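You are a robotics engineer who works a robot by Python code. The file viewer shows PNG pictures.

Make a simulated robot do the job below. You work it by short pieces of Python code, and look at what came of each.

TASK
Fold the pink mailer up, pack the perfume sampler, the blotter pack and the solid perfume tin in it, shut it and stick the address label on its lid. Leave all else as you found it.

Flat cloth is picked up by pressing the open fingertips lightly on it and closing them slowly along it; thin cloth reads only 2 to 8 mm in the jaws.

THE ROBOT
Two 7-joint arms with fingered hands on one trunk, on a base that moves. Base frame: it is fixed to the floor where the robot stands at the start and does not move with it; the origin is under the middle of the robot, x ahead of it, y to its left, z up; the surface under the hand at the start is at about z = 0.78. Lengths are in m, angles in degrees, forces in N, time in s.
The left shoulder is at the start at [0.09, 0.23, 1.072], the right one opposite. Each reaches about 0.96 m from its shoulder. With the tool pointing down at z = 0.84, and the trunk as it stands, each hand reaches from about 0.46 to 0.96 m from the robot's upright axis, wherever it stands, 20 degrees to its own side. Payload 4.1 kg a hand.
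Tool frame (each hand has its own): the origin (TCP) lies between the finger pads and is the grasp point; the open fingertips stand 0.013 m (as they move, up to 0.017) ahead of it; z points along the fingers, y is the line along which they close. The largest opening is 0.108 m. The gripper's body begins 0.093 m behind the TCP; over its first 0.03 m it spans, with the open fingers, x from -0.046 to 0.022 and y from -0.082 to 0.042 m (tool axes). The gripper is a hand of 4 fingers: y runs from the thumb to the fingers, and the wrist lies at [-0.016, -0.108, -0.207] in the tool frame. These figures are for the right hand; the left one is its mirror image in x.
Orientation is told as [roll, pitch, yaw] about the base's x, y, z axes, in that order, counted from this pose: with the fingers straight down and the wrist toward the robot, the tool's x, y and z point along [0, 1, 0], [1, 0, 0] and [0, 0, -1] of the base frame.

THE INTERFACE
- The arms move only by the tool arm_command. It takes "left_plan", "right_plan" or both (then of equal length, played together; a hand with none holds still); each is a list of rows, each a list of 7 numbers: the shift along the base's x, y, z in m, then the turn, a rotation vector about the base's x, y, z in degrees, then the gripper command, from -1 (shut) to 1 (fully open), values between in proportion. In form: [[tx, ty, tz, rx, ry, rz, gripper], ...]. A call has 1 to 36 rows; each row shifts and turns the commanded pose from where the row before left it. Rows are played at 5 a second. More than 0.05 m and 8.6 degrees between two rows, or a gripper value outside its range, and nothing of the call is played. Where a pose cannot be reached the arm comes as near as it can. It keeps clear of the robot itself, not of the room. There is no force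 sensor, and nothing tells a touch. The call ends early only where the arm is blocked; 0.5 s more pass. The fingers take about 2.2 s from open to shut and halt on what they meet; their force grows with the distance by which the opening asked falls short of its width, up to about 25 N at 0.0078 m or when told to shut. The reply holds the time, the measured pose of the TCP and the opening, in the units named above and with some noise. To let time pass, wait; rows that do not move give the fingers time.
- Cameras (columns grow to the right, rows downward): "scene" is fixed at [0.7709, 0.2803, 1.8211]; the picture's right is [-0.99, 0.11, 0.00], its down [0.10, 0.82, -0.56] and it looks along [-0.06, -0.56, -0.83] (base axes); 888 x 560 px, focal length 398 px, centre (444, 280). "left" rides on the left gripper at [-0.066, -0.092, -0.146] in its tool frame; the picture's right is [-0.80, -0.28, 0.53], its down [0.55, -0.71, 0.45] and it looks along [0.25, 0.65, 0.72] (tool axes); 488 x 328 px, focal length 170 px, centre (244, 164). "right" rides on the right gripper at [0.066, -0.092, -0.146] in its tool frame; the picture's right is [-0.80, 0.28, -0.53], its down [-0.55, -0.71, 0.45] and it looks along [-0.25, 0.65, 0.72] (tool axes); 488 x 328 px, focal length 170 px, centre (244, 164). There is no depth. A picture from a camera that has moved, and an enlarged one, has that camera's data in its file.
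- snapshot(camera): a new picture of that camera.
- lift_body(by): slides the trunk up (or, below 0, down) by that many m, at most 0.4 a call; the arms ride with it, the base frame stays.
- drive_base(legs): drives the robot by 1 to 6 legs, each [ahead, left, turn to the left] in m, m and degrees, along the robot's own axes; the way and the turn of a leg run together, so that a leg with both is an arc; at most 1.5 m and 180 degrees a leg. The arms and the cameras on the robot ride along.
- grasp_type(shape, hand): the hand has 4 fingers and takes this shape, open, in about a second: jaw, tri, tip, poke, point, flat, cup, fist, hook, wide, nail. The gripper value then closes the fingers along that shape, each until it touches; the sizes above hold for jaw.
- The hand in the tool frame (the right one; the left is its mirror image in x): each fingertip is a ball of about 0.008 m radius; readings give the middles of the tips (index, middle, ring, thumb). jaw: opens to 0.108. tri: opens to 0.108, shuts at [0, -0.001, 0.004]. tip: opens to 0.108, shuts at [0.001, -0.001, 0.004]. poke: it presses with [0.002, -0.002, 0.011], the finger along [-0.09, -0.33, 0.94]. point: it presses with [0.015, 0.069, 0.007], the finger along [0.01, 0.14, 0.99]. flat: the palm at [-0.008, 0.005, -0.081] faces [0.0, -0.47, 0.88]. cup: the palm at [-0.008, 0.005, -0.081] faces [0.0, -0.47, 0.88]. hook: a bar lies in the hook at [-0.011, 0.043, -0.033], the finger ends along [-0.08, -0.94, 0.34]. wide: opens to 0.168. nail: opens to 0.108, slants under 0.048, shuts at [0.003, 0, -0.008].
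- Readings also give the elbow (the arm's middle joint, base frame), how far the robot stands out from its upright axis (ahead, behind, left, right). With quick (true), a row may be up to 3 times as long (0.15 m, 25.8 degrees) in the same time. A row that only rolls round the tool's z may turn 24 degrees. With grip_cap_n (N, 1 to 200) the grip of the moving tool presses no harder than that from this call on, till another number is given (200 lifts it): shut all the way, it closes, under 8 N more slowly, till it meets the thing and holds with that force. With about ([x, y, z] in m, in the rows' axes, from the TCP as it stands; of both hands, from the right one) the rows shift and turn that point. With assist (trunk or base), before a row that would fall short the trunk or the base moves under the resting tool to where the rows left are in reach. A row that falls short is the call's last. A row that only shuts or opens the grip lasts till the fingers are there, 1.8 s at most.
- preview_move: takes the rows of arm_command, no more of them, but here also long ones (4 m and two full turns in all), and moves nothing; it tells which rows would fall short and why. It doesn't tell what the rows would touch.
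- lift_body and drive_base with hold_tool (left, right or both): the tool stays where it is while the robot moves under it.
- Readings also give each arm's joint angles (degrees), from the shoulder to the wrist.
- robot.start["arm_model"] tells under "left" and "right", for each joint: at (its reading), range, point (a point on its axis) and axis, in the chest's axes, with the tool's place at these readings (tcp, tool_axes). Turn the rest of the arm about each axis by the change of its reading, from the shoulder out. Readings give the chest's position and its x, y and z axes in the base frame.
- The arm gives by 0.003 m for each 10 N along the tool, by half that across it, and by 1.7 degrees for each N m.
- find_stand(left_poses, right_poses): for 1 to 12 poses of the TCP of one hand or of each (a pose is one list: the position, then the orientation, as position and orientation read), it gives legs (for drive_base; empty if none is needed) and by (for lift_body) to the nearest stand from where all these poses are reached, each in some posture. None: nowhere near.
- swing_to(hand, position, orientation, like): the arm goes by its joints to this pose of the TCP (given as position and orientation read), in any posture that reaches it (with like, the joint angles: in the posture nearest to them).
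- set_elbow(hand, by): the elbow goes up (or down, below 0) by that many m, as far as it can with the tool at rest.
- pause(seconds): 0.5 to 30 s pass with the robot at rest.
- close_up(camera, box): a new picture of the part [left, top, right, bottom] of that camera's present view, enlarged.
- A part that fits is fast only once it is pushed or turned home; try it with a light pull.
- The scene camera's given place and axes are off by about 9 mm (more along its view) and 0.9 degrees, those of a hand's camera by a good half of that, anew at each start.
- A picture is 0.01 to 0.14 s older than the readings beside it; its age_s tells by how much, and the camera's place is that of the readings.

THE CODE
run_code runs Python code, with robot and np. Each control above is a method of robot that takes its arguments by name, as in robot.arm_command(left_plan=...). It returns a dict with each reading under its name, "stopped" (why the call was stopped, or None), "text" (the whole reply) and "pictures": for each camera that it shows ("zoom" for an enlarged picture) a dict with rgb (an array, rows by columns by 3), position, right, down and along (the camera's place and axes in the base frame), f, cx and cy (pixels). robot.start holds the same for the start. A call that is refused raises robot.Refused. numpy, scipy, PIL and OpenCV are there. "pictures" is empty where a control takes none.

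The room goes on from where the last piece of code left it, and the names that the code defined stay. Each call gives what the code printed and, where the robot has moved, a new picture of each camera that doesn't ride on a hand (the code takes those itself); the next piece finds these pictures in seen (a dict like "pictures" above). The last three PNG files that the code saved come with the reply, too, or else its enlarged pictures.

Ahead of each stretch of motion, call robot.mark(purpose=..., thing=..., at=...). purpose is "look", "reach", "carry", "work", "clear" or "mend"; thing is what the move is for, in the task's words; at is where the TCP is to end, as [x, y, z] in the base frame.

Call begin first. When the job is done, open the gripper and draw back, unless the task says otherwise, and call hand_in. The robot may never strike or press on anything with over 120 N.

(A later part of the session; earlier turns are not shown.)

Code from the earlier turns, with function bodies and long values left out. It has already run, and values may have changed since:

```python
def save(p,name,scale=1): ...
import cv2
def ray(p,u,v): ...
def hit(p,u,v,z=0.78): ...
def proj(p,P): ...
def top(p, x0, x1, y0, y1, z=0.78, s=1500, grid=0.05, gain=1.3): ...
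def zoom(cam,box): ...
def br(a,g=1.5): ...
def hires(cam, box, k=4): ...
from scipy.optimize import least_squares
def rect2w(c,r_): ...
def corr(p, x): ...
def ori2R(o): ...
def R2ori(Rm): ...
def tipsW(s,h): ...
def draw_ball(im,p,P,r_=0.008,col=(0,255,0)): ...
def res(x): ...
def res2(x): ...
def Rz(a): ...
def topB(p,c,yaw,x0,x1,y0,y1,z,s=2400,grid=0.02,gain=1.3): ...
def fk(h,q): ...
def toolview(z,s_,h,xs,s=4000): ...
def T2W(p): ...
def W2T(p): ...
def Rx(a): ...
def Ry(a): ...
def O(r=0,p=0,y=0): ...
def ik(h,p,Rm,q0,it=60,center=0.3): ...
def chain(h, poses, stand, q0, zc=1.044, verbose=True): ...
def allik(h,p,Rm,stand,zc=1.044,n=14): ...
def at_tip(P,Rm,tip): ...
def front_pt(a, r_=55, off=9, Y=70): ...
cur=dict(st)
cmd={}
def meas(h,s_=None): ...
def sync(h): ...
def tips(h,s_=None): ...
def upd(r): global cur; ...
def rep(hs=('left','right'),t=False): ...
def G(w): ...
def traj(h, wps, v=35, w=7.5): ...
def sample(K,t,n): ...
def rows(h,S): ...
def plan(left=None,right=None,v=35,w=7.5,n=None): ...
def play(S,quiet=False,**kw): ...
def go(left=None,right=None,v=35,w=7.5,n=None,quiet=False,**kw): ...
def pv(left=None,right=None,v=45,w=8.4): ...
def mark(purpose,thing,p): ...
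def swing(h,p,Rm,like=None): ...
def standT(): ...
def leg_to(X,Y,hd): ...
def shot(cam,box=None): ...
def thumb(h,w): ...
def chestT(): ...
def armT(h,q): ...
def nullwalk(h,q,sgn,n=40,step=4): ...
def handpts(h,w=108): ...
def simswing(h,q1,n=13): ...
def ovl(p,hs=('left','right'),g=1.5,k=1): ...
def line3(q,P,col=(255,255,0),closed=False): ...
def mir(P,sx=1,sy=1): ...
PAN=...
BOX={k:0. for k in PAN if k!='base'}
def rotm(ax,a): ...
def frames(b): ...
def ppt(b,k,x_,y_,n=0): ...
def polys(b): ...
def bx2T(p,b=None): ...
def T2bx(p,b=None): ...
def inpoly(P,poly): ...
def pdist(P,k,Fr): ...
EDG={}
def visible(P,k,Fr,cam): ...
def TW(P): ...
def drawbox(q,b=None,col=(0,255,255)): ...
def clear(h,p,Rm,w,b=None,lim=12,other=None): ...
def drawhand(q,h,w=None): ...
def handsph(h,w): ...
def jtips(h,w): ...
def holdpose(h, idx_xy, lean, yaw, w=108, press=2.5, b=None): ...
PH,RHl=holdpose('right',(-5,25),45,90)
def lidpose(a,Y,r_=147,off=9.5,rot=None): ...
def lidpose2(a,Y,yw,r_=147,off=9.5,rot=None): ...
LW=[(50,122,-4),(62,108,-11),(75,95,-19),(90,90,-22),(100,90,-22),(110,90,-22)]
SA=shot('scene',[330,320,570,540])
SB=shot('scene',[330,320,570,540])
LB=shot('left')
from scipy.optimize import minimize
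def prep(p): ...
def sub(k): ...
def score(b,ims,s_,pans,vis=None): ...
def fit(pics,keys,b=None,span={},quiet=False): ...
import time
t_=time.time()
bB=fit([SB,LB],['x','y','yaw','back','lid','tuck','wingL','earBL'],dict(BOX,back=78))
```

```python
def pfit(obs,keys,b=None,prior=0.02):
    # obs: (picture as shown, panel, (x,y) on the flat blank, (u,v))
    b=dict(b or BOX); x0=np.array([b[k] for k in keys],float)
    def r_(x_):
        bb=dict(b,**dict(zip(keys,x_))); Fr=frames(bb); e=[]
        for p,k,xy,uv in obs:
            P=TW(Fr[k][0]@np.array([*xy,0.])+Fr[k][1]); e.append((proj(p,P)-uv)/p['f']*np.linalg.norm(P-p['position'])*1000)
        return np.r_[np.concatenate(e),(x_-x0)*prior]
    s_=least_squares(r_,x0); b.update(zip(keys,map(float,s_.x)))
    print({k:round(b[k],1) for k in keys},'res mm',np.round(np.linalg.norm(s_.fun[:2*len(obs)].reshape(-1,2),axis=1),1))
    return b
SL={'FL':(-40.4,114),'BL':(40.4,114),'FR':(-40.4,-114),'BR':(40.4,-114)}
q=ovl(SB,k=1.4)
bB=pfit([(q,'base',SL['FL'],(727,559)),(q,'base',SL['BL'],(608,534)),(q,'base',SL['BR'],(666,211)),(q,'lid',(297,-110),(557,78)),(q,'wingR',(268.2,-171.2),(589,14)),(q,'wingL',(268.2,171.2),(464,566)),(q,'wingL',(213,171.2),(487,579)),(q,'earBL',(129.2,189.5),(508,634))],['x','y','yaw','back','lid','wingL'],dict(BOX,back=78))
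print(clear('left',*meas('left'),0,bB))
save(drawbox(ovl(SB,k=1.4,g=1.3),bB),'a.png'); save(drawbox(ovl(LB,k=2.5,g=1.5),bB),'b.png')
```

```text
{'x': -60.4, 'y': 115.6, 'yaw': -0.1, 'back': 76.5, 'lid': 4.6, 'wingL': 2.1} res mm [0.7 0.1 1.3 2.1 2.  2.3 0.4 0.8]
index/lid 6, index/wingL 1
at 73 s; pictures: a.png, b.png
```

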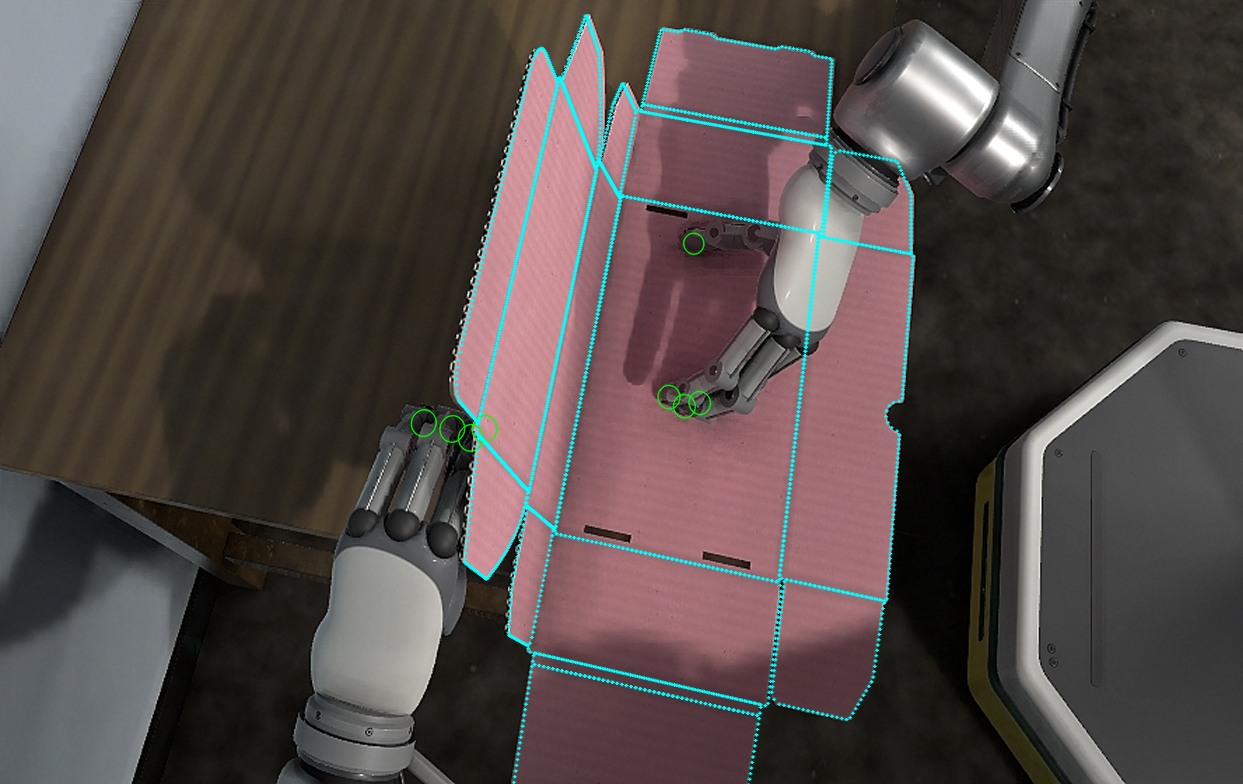

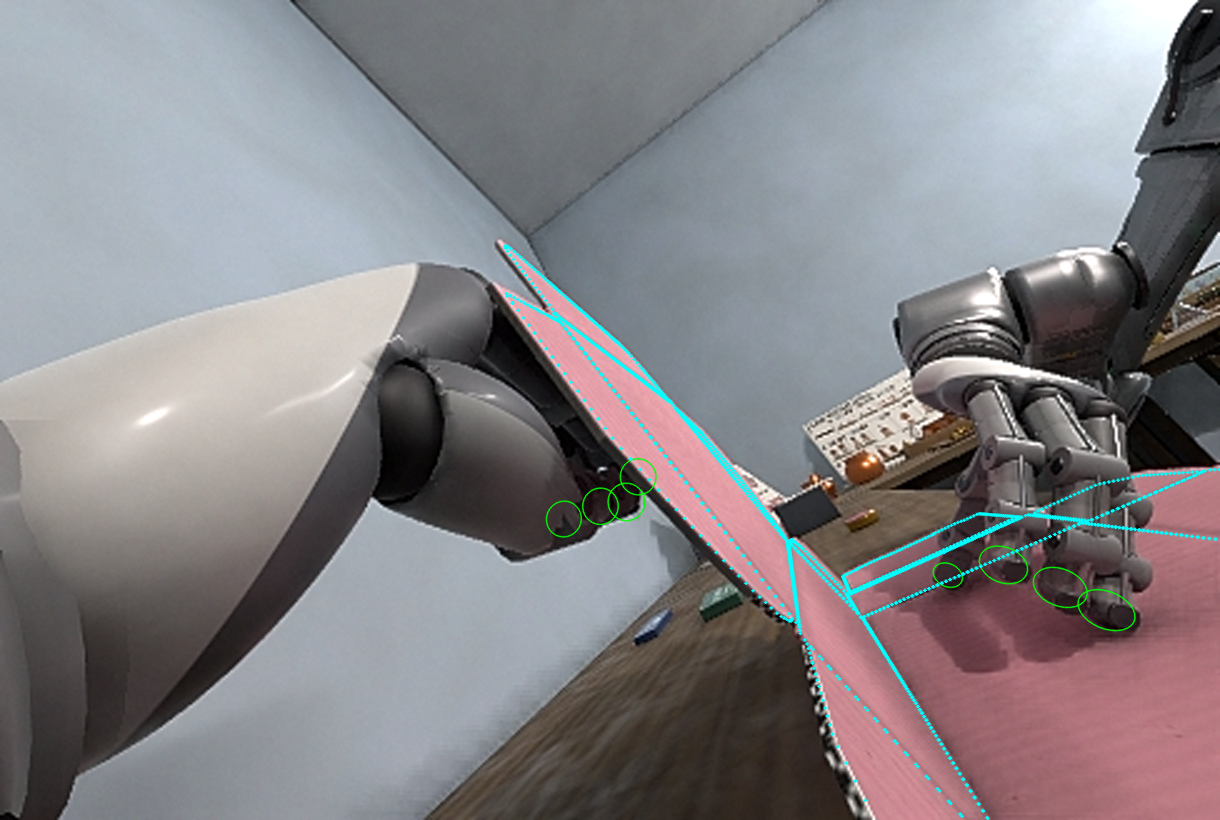

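```python
BOX=bB; q=ovl(SA,k=1.4)
bA=pfit([(q,'wingR',(268.2,-171.2),(741,48)),(q,'wingL',(268.2,171.2),(653,607)),(q,'lid',(297,110),(690,481)),(q,'earBR',(129.2,-189.5),(660,91)),(q,'tuck',(361.6,-83),(792,140))],['back','lid'],dict(BOX,back=108))
print(clear('left',*lidpose2(110,90,-22),0,bA))
for bk,ld in((120,6),(123,6),(126,4)): print(bk,clear('right',*meas('right'),104,dict(BOX,back=bk,lid=ld),lim=25))
def lidp(b,Y,yw,r_,rot,off=9.):
    Rm=Rz(b['yaw'])@Ry(-rot)@O(-95,0,yw)
    return at_tip(ppt(b,'lid',76+r_,Y,-off),Rm,np.array([-7,5,5])),Rm
for bk,r_ in((80,140),(95,130),(110,125),(122,125)):
    b=dict(BOX,back=bk,lid=5,wingL=0); p,Rm=lidp(b,90,-28,r_,min(bk+5,112)); print(bk,np.round(p),clear('left',p,Rm,0,b,lim=20,other=(*meas('right'),104)))
save(drawbox(ovl(SA,k=1.4,g=1.3,hs=()),bA),'a.png')
```

```text
{'back': 106.8, 'lid': 7.5} res mm [1.1 0.9 1.9 1.5 7.6]
index/lid 1, thumb/wingL 2
120 thumb/base 1, wrist/wingR 18, thumb/sideR 22, thumb/TABLE 3
123 thumb/base 1, ring/back 22, wrist/lid 16, wrist/tuck 19, wrist/wingR 8, thumb/sideR 22, thumb/TABLE 3
126 thumb/base 1, ring/back 18, wrist/lid 11, wrist/tuck 14, wrist/wingR 2, thumb/sideR 22, thumb/TABLE 3
80 [ 50. 212. 133.] index/lid -2, index/wingL -0
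95 [ 16. 212. 128.] index/lid -2, palm/wingL -2
110 [-15. 212. 118.] index/lid -1, index/wingL 1
122 [-39. 212. 108.] index/lid -1, thumb/wingL 3
at 73 s; pictures: a.png
```

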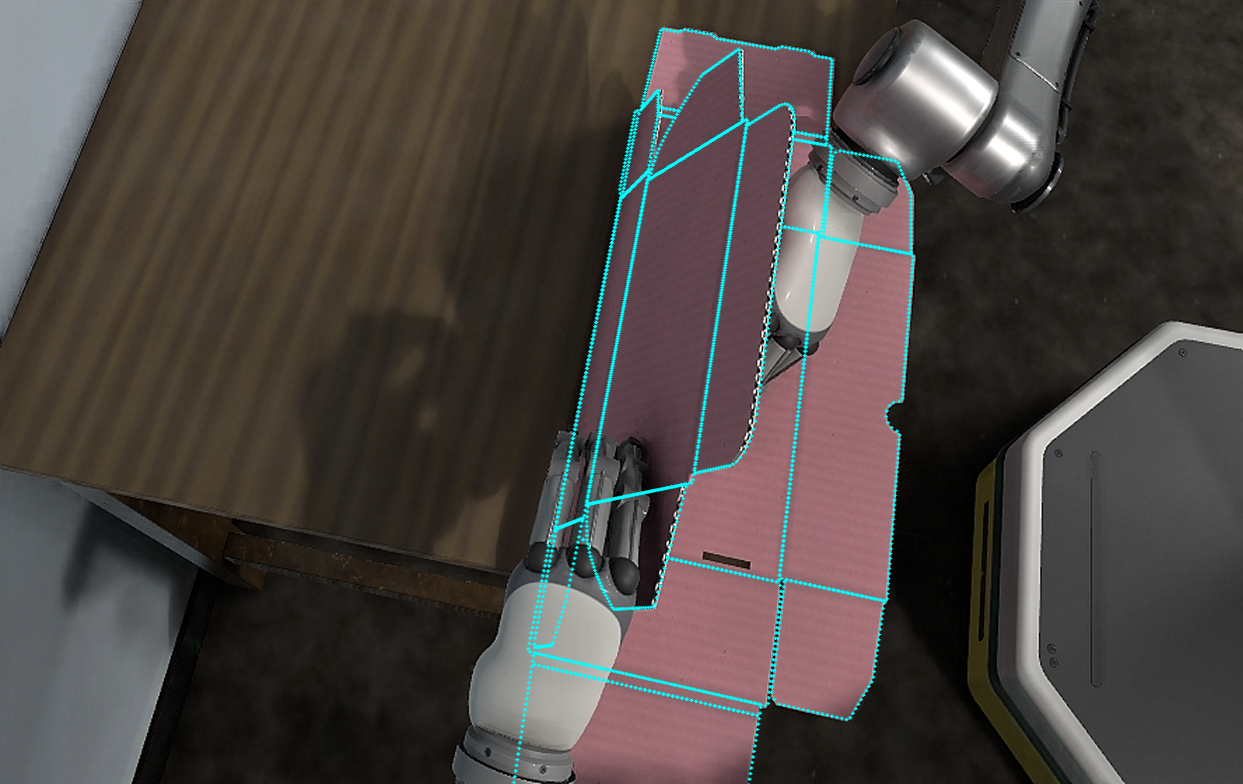

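```python
WP=[]
for bk,r_ in((80,140),(95,130),(110,125),(122,125)):
    b=dict(BOX,back=bk,lid=6,wingL=0); WP.append((*lidp(b,90,-26,r_,min(bk+8,112)),-1.))
mark('work','pink mailer',WP[-1][0])
go(left=WP,v=18)
SA=shot('scene',[330,320,570,540])
p_end=lidp(dict(BOX,back=68,lid=4),120,-10,130,85)
mark('clear','pink mailer',p_end[0])
pv(left=[WP[2],WP[1],(*p_end,-1.)],v=22)
go(left=[WP[2],WP[1],(*p_end,-1.)],v=22)
SB=shot('scene',[330,320,570,540]); LB=shot('left')
save(drawbox(ovl(SA,k=1.4,g=1.3,hs=()),dict(BOX,back=122,lid=6)),'a.png'); save(ovl(SB,k=1.4,g=1.3),'b.png'); save(drawbox(ovl(LB,k=2.5,g=1.5),dict(BOX,back=85)),'c.png')
```

```text
left t=76.3 pos [-40.8 211.  106.2] err [-0.6 -0.7 -0.8] [-0.1  0.3 -0.1] w 0.0 q [83, 56, -118, 81, 40, 79, 22]
6 rows: left hand would fall short: row 6 (row 6: the arm is stretched; short by 0.018 m and 6.0 degrees; the last pose is in reach with the trunk moved by -0.1 m; with assist the robot looks for a place from which the rows are in reach)
left fingertips at the last pose, as now bent (base frame): [[0.837, 0.103, 0.9], [0.856, 0.098, 0.895], [0.873, 0.093, 0.896], [0.846, 0.104, 0.893]]
time: 79.5
left_position: [0.8333, 0.103, 0.8984]
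left_orientation: [-6.1, -75.7, -106.6]
left_grip_width: 0.0
left_shape: jaw
left_fingertips: [[-0.0099, 0.0053, 0.0051], [0.0097, 0.0011, 0.0027], [0.0271, 0.0037, 0.0004], [-0.0021, -0.0035, 0.0027]]
left_joint angles: [71.2, 27.5, -122.1, 20.2, 65.0, 106.3, 65.1]
left_elbow: [0.6035, 0.3584, 0.9377]
left hand out of reach, approached as far as the arm can: row 6 (row 6: the arm is stretched; short by 0.019 m and 6.0 degrees)
right_position: [0.6721, -0.0025, 0.7945]
right_orientation: [-45.8, -5.9, 78.9]
right_grip_width: 0.1005
right_shape: jaw
right_fingertips: [[0.0076, 0.0539, 0.0054], [-0.0102, 0.0622, 0.0032], [-0.0287, 0.062, 0.0009], [-0.007, -0.0576, 0.0017]]
right_joint angles: [38.4, 36.1, -46.5, 123.2, 37.6, -53.5, -33.3]
right_elbow: [0.2701, -0.3043, 0.8123]
left joints allow a turn about the tool's z of: [0.0, 0.0]
trunk
left t=79.5 pos [ 62.  233.3 115.4] err [-14.3  -7.3   2.7] [ 4.3 -4.7  0.3] w 0.0 q [71, 28, -122, 20, 65, 106, 65]
right t=79.5 pos [-58.4  82.9  11.5] err [-2.7 -0.8  4.4] [ 0.1 -0.5  0.1] w 0.1005 q [38, 36, -46, 123, 38, -54, -33]
Traceback (most recent call last):
  File "code37", line 10, in <module>
    go(left=[WP[2],WP[1],(*p_end,-1.)],v=22)
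    ~~^^^^^^^^^^^^^^^^^^^^^^^^^^^^^^^^^^^^^^
  File "code12", line 54, in go
    def go(left=None,right=None,v=35,w=7.5,n=None,quiet=False,**kw): return play(plan(left,right,v,w,n),quiet,**kw)
                                                                            ~~~~^^^^^^^^^^^^^^^^^^^^^^^^^^^^^^^^^^^
  File "code12", line 51, in play
    print(r['text'][:900]); rep(); raise RuntimeError('move ended early')
                                   ^^^^^^^^^^^^^^^^^^^^^^^^^^^^^^^^^^^^^^
RuntimeError: move ended early
at 80 s; pictures: scene, 187_zoom.png
```

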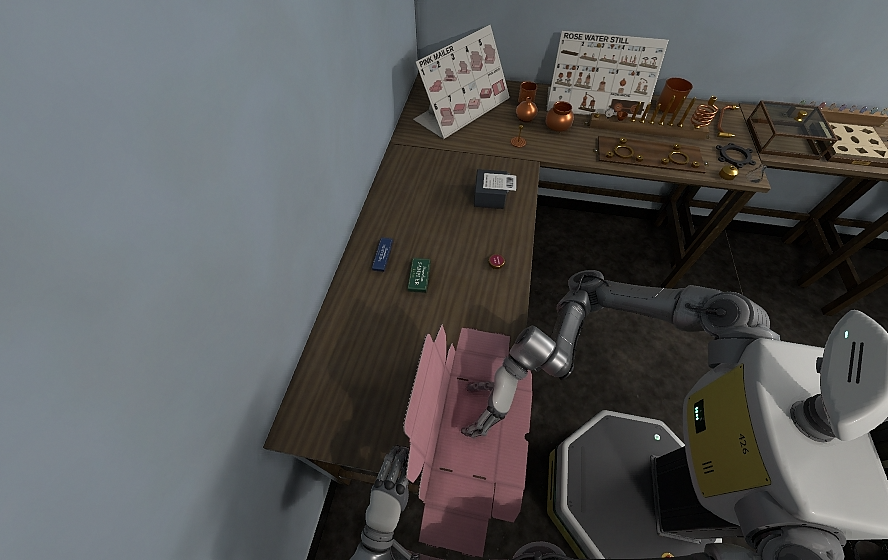

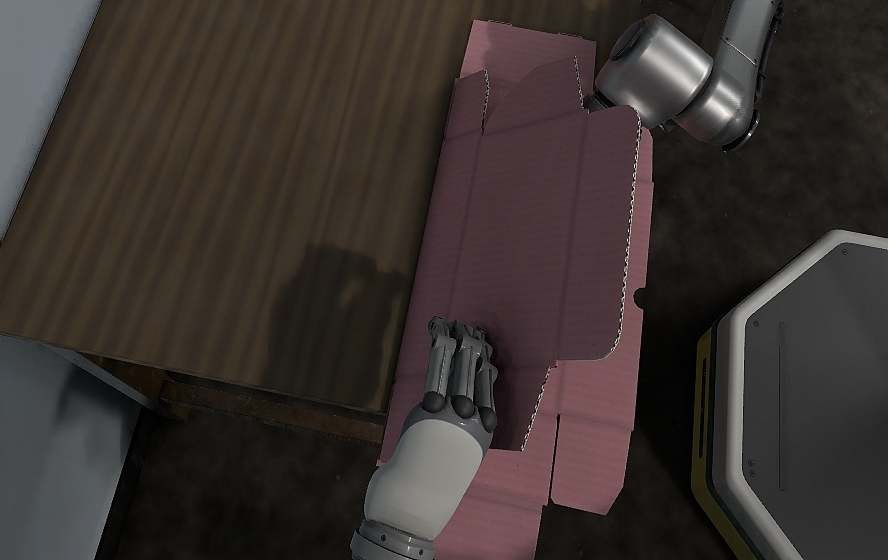

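```python
sync('left')
def check(S):
    n=len(next(iter(S.values()))); idx=list(range(n)) if n<=36 else sorted(set(np.linspace(0,n-1,36).astype(int)))
    t=robot.preview_move(**{h+'_plan':rows(h,[S[h][i] for i in idx]) for h in S})['text']
    if 'short' in t: print(t[:600]); return False
    return True
def go(left=None,right=None,v=35,w=7.5,n=None,quiet=False,force=False,**kw):
    S=plan(left,right,v,w,n)
    if not force and not check(S): raise RuntimeError('not played: preview falls short')
    return play(S,quiet,**kw)
print(robot.preview_move(left_plan=[[0,0,0,0,0,0,-1]])['text']); print(np.round([T2W(t_) for t_ in tips('left')],3))
SB=shot('scene',[330,320,570,540]); LB=shot('left')
bA=pfit([(SA,'wingR',(268.2,-171.2),(577,57)),(SA,'wingL',(268.2,171.2),(523,450)),(SA,'lid',(297,110),(557,367)),(SA,'earBR',(129.2,-189.5),(487,70))],['back','lid'],dict(BOX,back=120))
save(drawbox(ovl(SB,k=1.8,g=1.3),BOX),'b.png'); save(drawbox(ovl(LB,k=2.5,g=1.5),BOX),'c.png')
```

```text
every row is in reach
left fingertips at the last pose, as now bent (base frame): [[0.819, 0.101, 0.904], [0.838, 0.096, 0.9], [0.855, 0.092, 0.903], [0.828, 0.102, 0.897]]
[[0.822 0.101 0.903]
 [0.841 0.097 0.899]
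 [0.858 0.091 0.901]
 [0.831 0.102 0.894]]
{'back': 129.0, 'lid': -2.3} res mm [3.1 2.3 1.4 1.2]
at 84 s; pictures: scene, b.png, c.png
```

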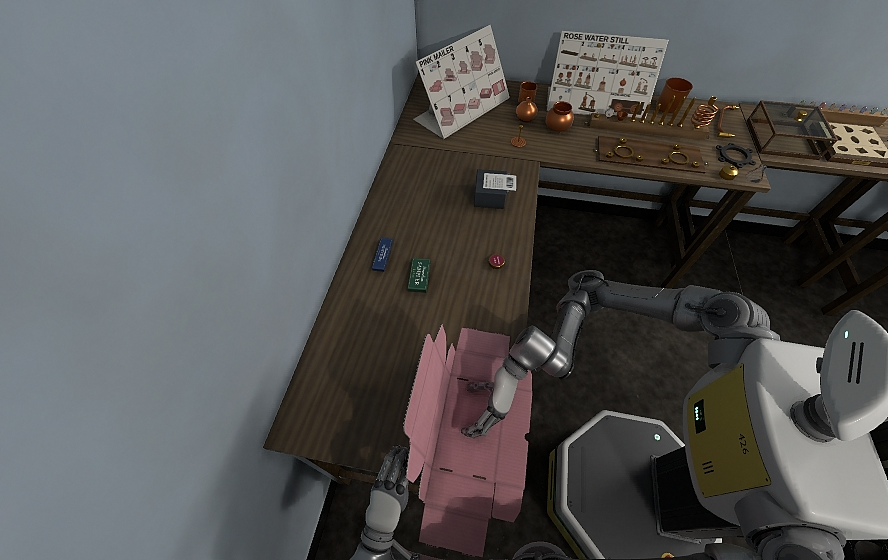

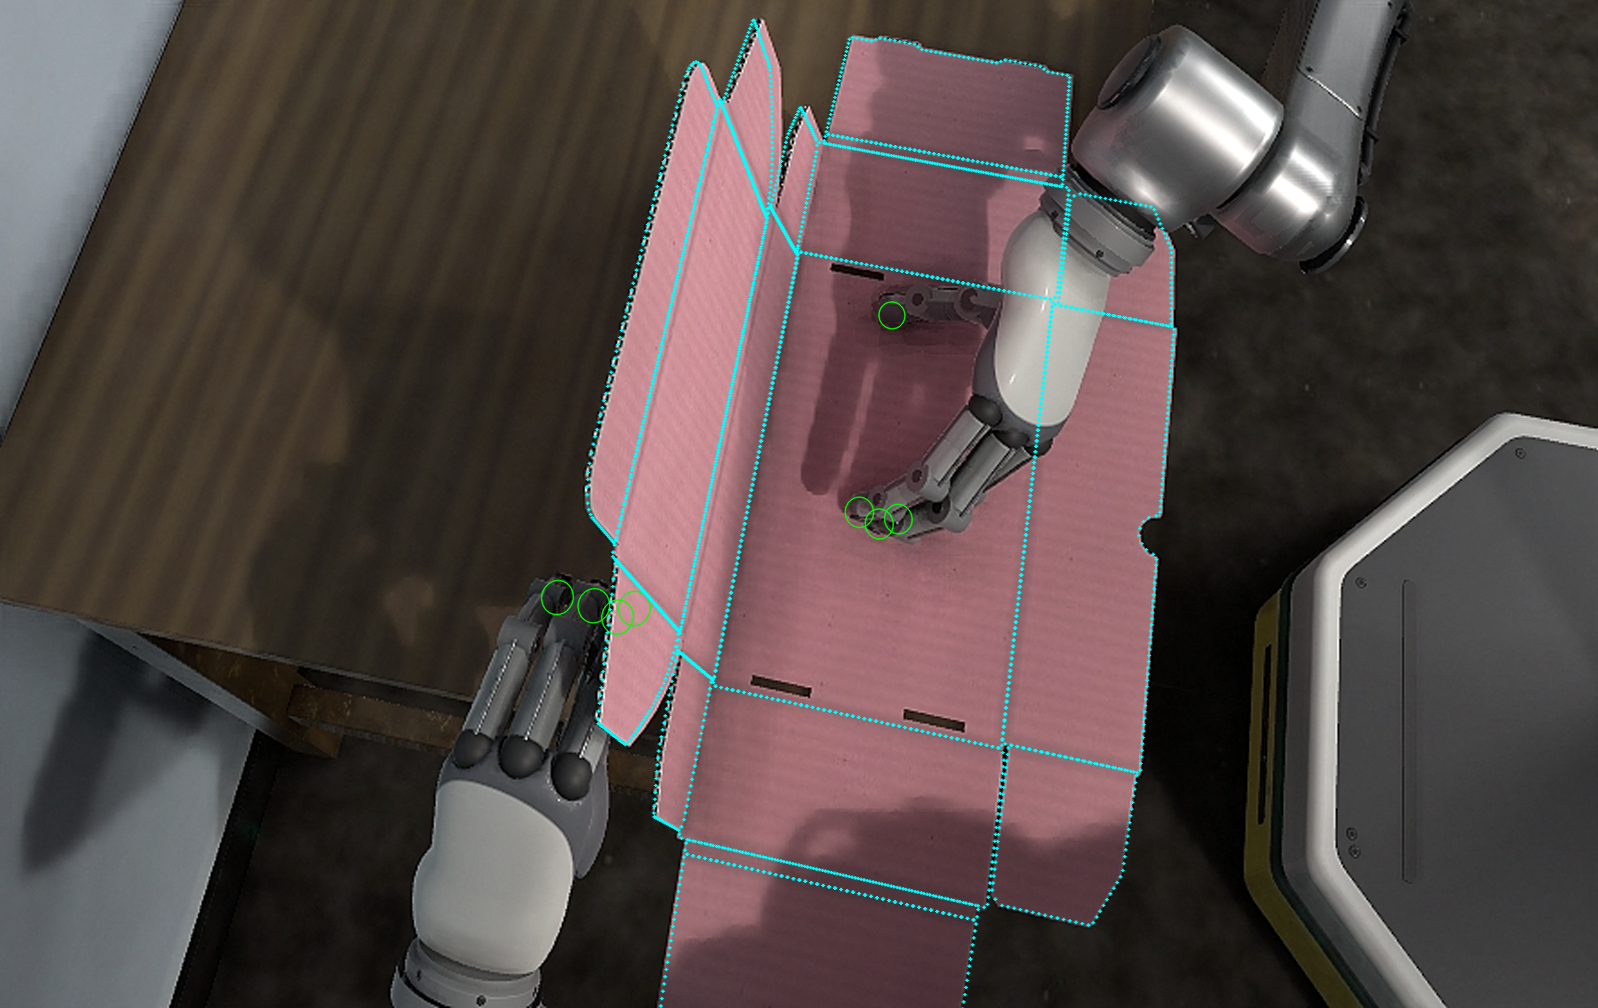

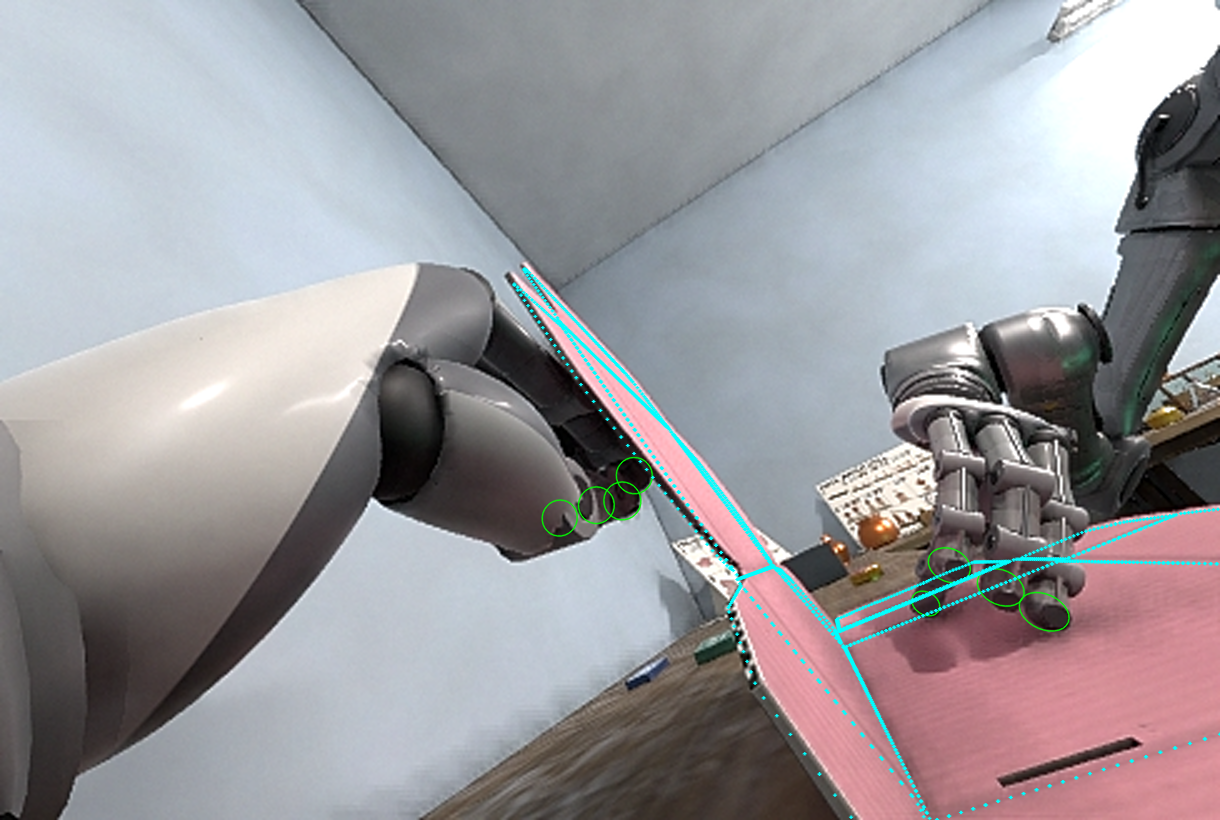

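```python
print(clear('left',*meas('left'),0,dict(BOX,back=78,lid=3.2),lim=30))
save(ovl(shot('left',[205,130,305,215]),k=3,g=3,hs=()),'a.png')
save(ovl(shot('scene',[365,430,455,500]),k=1.6,g=2,hs=()),'b.png')
```

```text
index/lid 5, index/wingL 3
at 87 s; pictures: a.png, b.png
```

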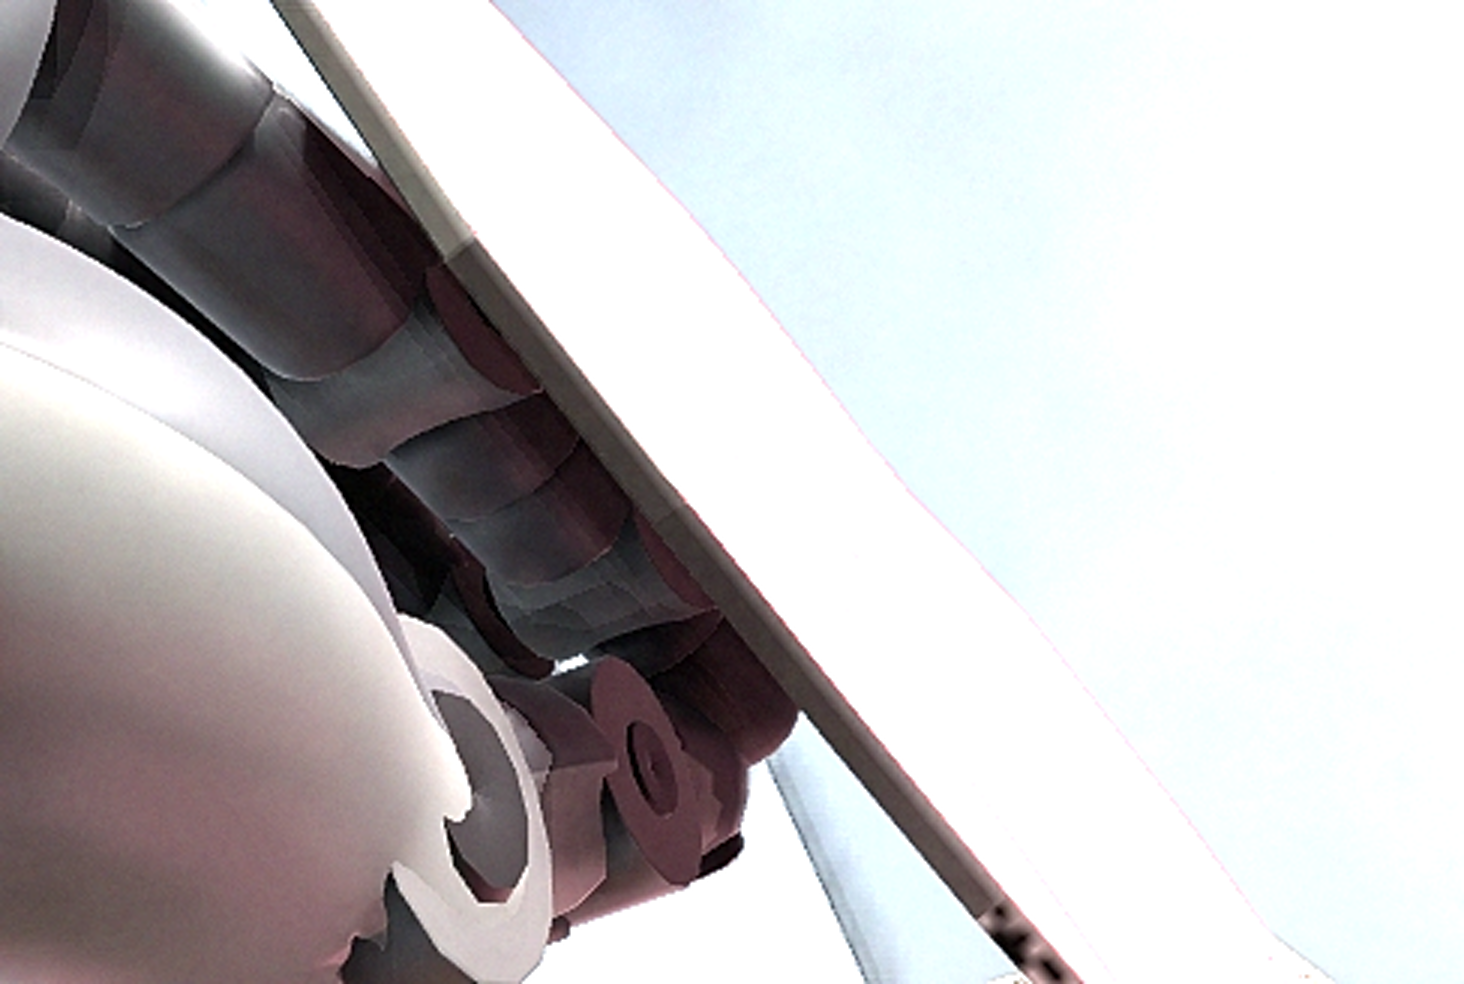

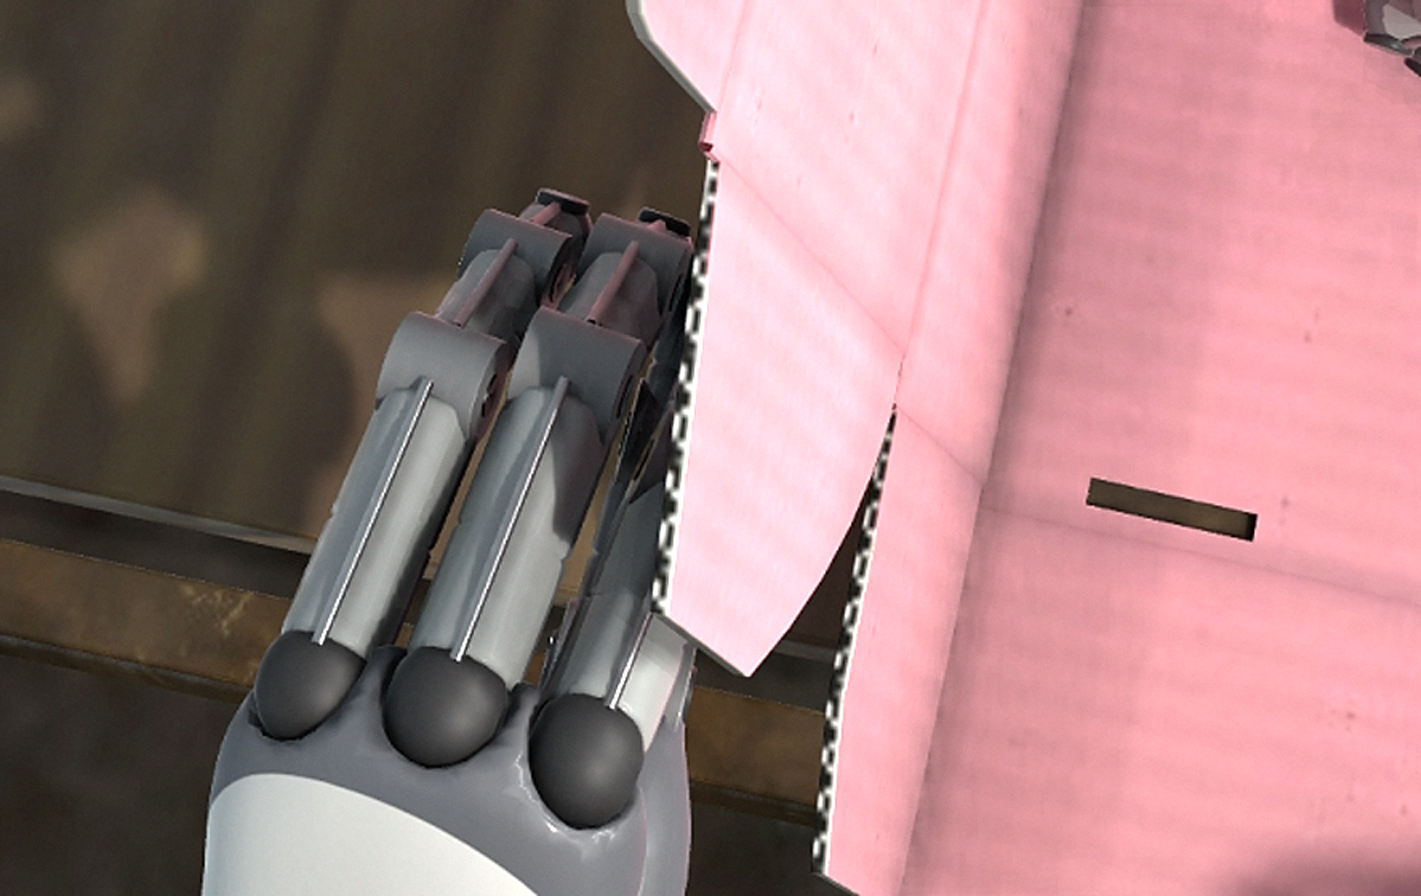

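```python
REar=Ry(-30)@O(-70,0,5)
p1=np.array([66,300,105.]); p2=np.array([62,335,60.])
mark('clear','pink mailer',p2)
go(left=[(p1,Ry(-65)@O(-88,0,-2),-1.),(p2,REar,-1.)],v=18)
SB=shot('scene',[330,320,570,540]); LB=shot('left')
save(drawbox(ovl(SB,k=1.8,g=1.3),BOX),'b.png'); save(drawbox(ovl(LB,k=2.5,g=1.5),BOX),'c.png')
```

```text
left t=90.3 pos [ 59.6 335.   61.2] err [-2.4 -0.   1.2] [-0.1 -0.   0.1] w 0.0 q [75, 66, -112, 92, 86, 50, 61]
at 92 s; pictures: scene, b.png, c.png
```

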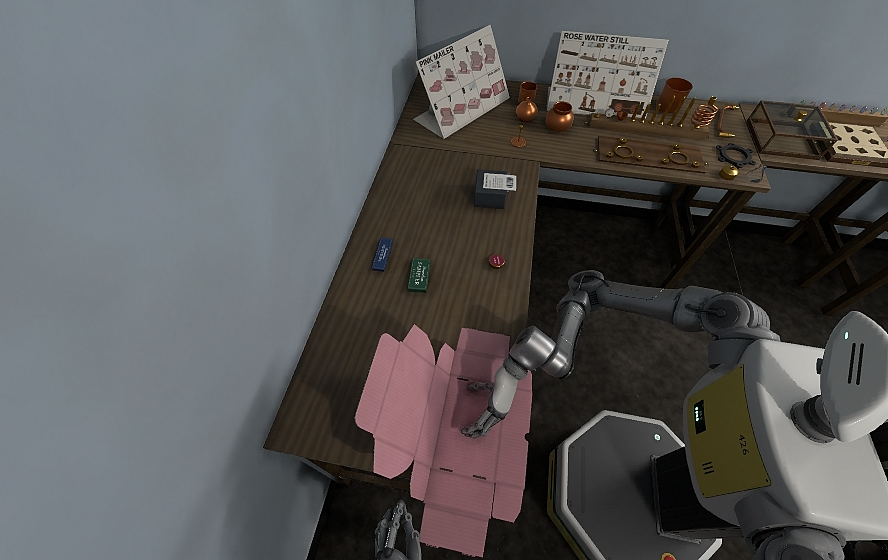

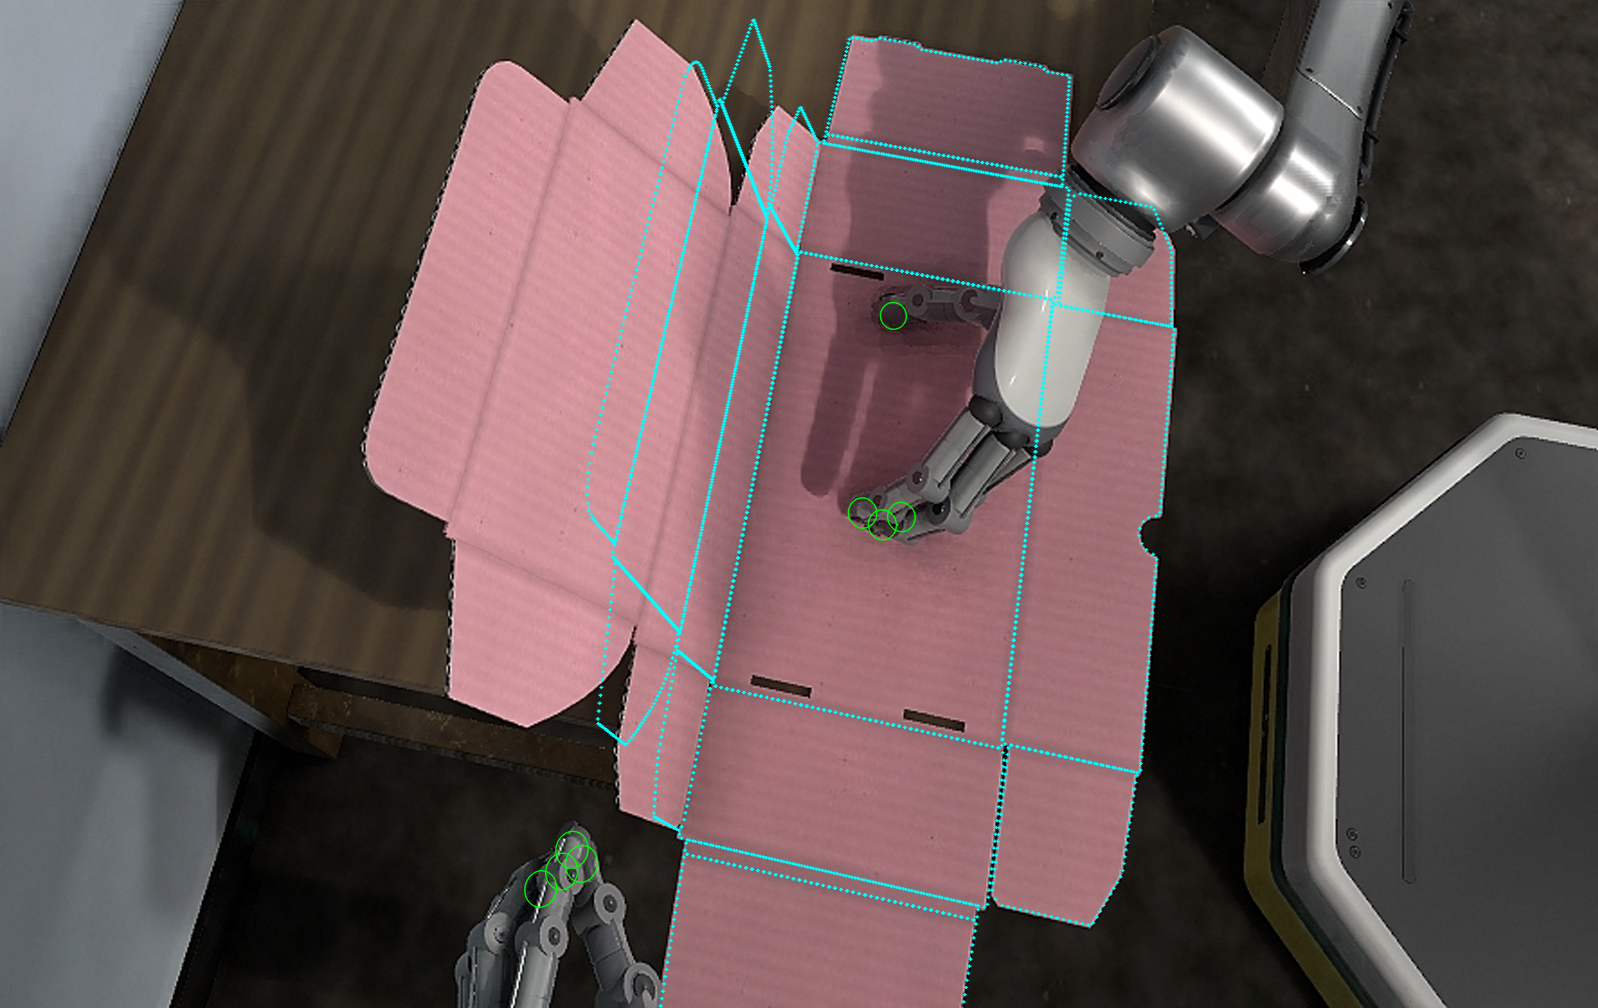

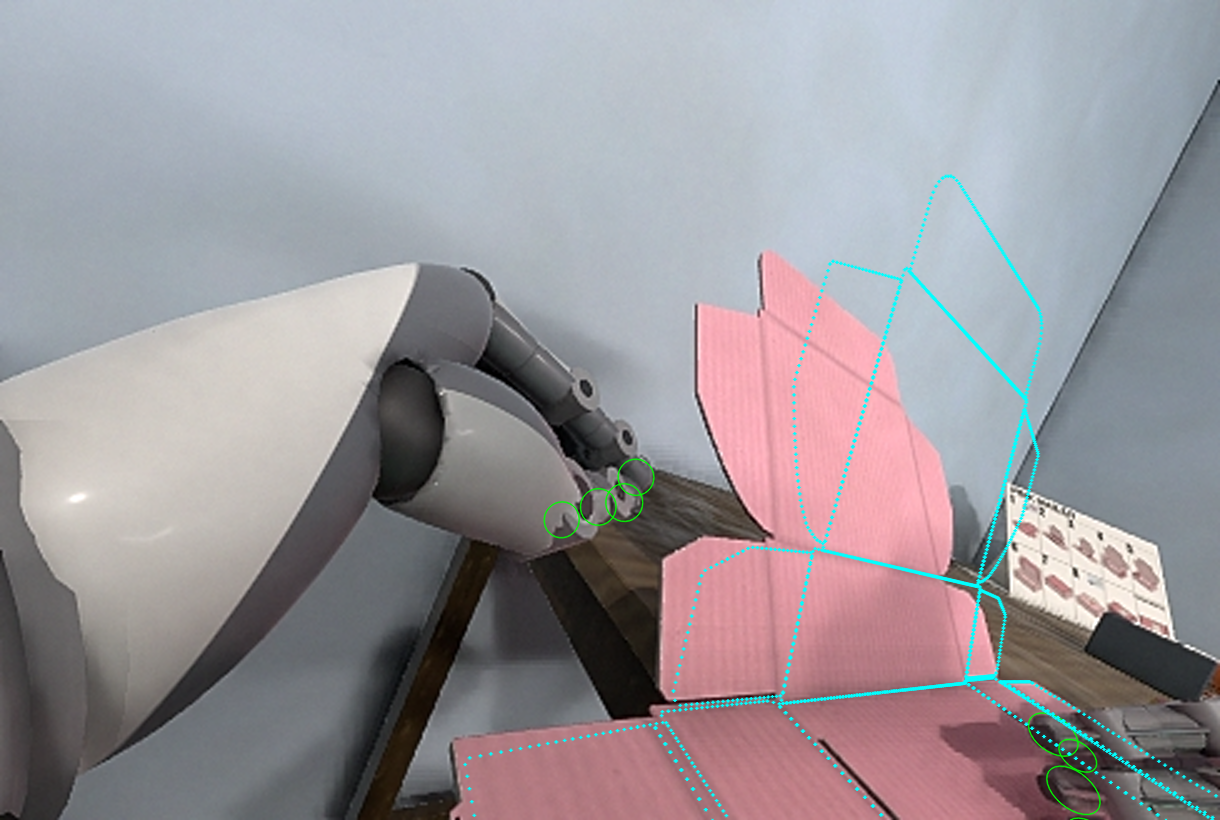

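```python
q=ovl(SB,k=1.8)
BOX=pfit([(q,'base',SL['FL'],(934,720)),(q,'base',SL['BL'],(781,686)),(q,'base',SL['BR'],(857,272)),(q,'lid',(297,-110),(571,97)),(q,'wingR',(268.2,-171.2),(636,20)),(q,'wingL',(268.2,171.2),(450,696)),(q,'wingL',(213,171.2),(526,727)),(q,'earBL',(129.2,189.5),(620,809)),(q,'earBR',(129.2,-189.5),(778,106)),(q,'lid',(297,110),(446,535))],['x','y','yaw','back','lid','wingL'],dict(BOX,back=58))
SB=shot('scene',[330,320,570,540])
save(drawbox(ovl(SB,k=1.8,g=1.3),BOX),'b.png'); print(cur['time'])
```

```text
{'x': -60.6, 'y': 115.8, 'yaw': -0.4, 'back': 58.0, 'lid': -1.0, 'wingL': 1.3} res mm [0.4 0.3 0.9 1.2 1.1 0.4 0.5 0.8 0.8 0.9]
90.3
at 94 s; pictures: b.png
```

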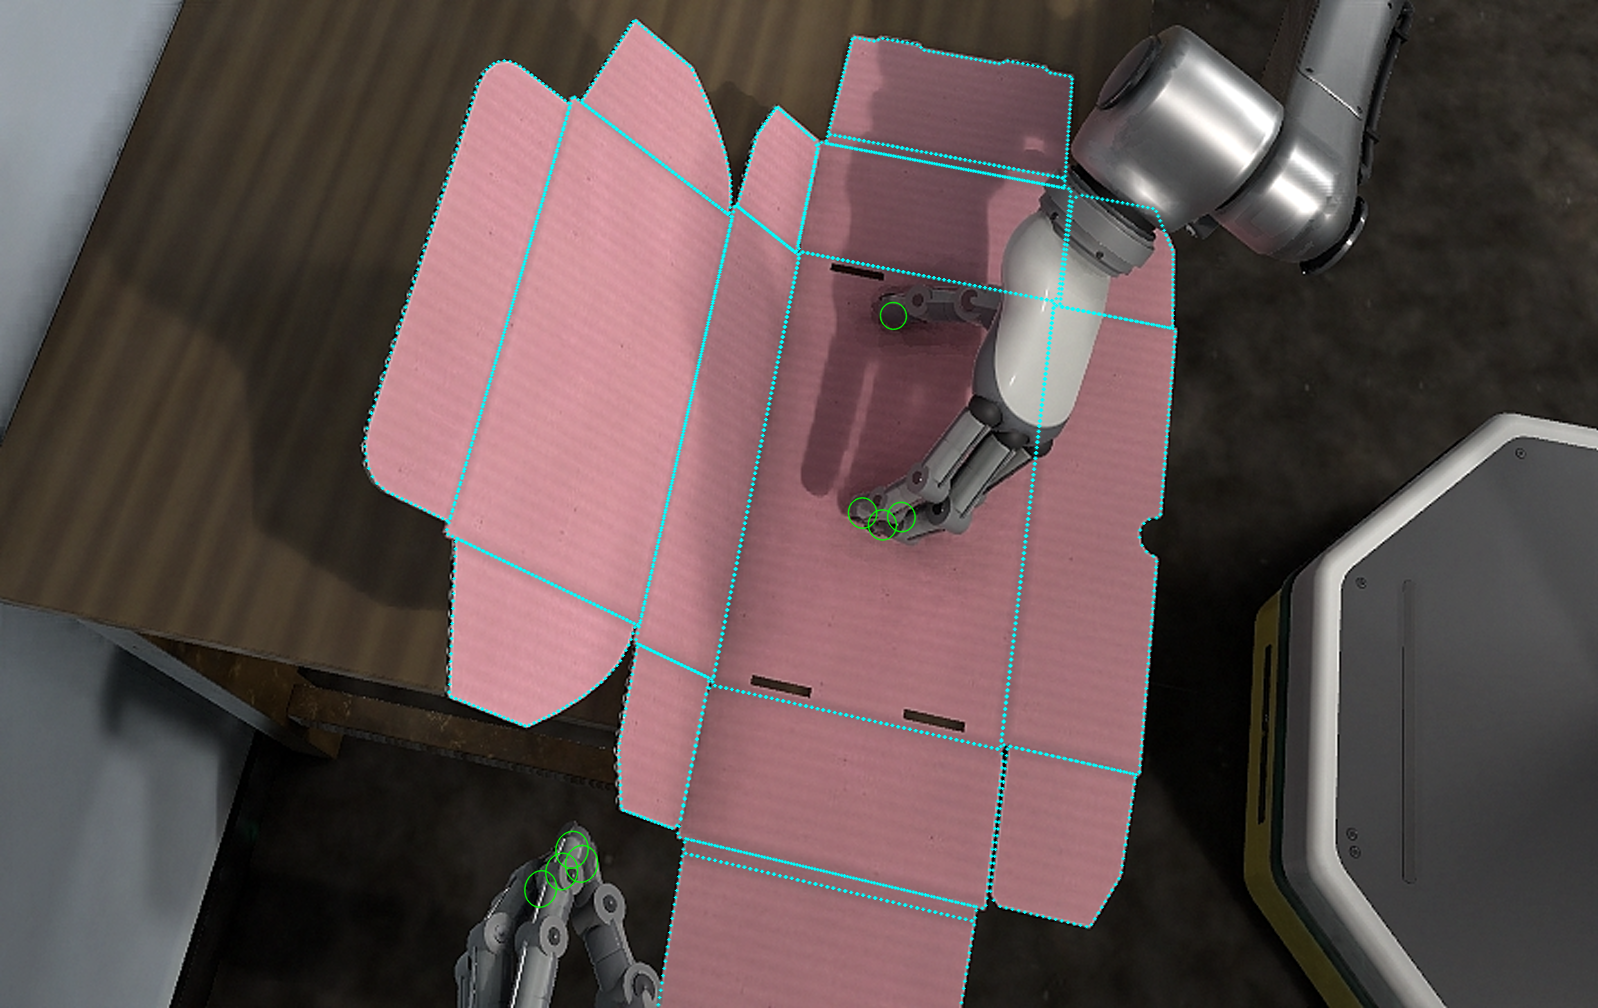

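```python
PH2,RH2=holdpose('right',(58,-222),-8,0,w=104,press=3.5); print(PH2,T2bx(PH2+jtips('right',104)@RH2.T).round(1))
for a in(100,120,140,155,168): print(a,clear('right',PH2,RH2,104,dict(BOX,back=a,lid=7,wingL=0),lim=25))
IDX=np.array([-8,5,5.])
def lidp3(a,r_,Y,ld=6):
    b=dict(BOX,back=a,lid=ld,wingL=0)
    if a<=95: Rm=Ry(-(a+5))@O(-93,0,np.interp(a,[50,62,75,95],[-4,-11,-19,-28]))
    else: Rm=Ry(-np.interp(a,[95,125,162],[100,108,108]))@O(-93,0,np.interp(a,[95,125,162],[-28,-35,-48]))
    Rm=Rz(b['yaw'])@Rm
    Fr=frames(b); n=-Fr['lid'][0][:,2]; P=ppt(b,'lid',76+r_,Y); p=P-Rm@IDX+n*40
    A,nm=handsph('left',0); tipm=A[:,2]>-20
    d=((p+A[tipm,:3]@Rm.T-P)@n-A[tipm,3]).min()-0.8
    return p-n*d,Rm,b
LW=[(52,140,125),(62,135,108),(75,128,95),(95,120,88),(110,115,85),(125,112,85),(140,110,85),(152,110,85),(162,110,85)]
for l in LW:
    p,Rm,b=lidp3(*l); print(l,np.round(p),clear('left',p,Rm,0,b,lim=15,other=(PH2,RH2,104)))
p0,R0_,_=lidp3(50,138,125,0)
WL=[(p0+[-5,75,-18],R0_,-1.),(p0+[0,30,-6],R0_,-1.)]
for p_,R_,g in plan(left=WL+[(p0,R0_,-1.)],v=20)['left']: print(np.round(p_),clear('left',p_,R_,0))
WR=[(cmd['right'][0]+[0,-10,25],None,None),(PH2+[0,10,40],RH2,G(104)),(PH2+[0,0,14],RH2,None),(PH2,RH2,None,5)]
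pv(left=WL+[(*lidp3(*l)[:2],-1.) for l in LW]); pv(right=WR)
```

```text
[ -62.81124266 -115.60146626    7.23152424] [[  58.  -222.     5.2]
 [  59.4 -240.9    3.1]
 [  59.4 -259.1    3.6]
 [ -59.2 -237.6    3.1]]
100 index/sideR 22, index/stripR 16, thumb/innerR -4, thumb/TABLE -3
120 index/sideR 22, index/stripR 16, thumb/innerR -4, thumb/TABLE -3
140 index/earBR 24, index/sideR 22, index/stripR 16, thumb/innerR -4, thumb/TABLE -3
155 index/earBR 24, index/sideR 22, index/stripR 16, thumb/innerR -4, thumb/TABLE -3
168 index/earBR 24, index/sideR 22, index/stripR 16, thumb/innerR -4, thumb/TABLE -3
(52, 140, 125) [109. 245.  99.] index/lid 9, index/wingL 0
(62, 135, 108) [ 88. 228. 110.] index/lid 0, index/wingL 0
(75, 128, 95) [ 60. 216. 117.] index/lid -0, index/wingL 0
(95, 120, 88) [ 18. 210. 118.] index/lid 0, palm/wingL -3
(110, 115, 85) [-11. 207. 109.] index/lid -0, thumb/wingL 3
(125, 112, 85) [-37. 207.  94.] index/lid 0, thumb/wingL 3
(140, 110, 85) [-58. 207.  75.] thumb/lid 0, thumb/wingL 3
(152, 110, 85) [-71. 208.  59.] thumb/lid -0, thumb/wingL 3
(162, 110, 85) [-79. 208.  43.] thumb/lid -0, thumb/wingL 4
[ 72. 332.  62.] 
[ 82. 329.  64.] 
[ 93. 326.  66.] 
[103. 322.  68.] 
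[112. 318.  71.] 
[115. 300.  76.] 
[117. 282.  81.] 
[117. 263.  85.] 
[117. 244.  88.] 
15 rows: left hand would fall short: row 4 (row 4: the arm is stretched; short by 0.007 m and 5.0 degrees; another posture of the arm reaches the last pose; with assist the robot looks for a place from which the rows are in reach)
left fingertips at the last pose, as now bent (base frame): [[0.677, 0.119, 0.824], [0.696, 0.117, 0.828], [0.71, 0.111, 0.837], [0.687, 0.123, 0.824]]
17 rows: every row is in reach
right fingertips at the last pose, as now bent (base frame): [[0.656, -0.199, 0.786], [0.659, -0.219, 0.786], [0.653, -0.236, 0.787], [0.545, -0.178, 0.787]]
at 97 s; pictures: scene
```

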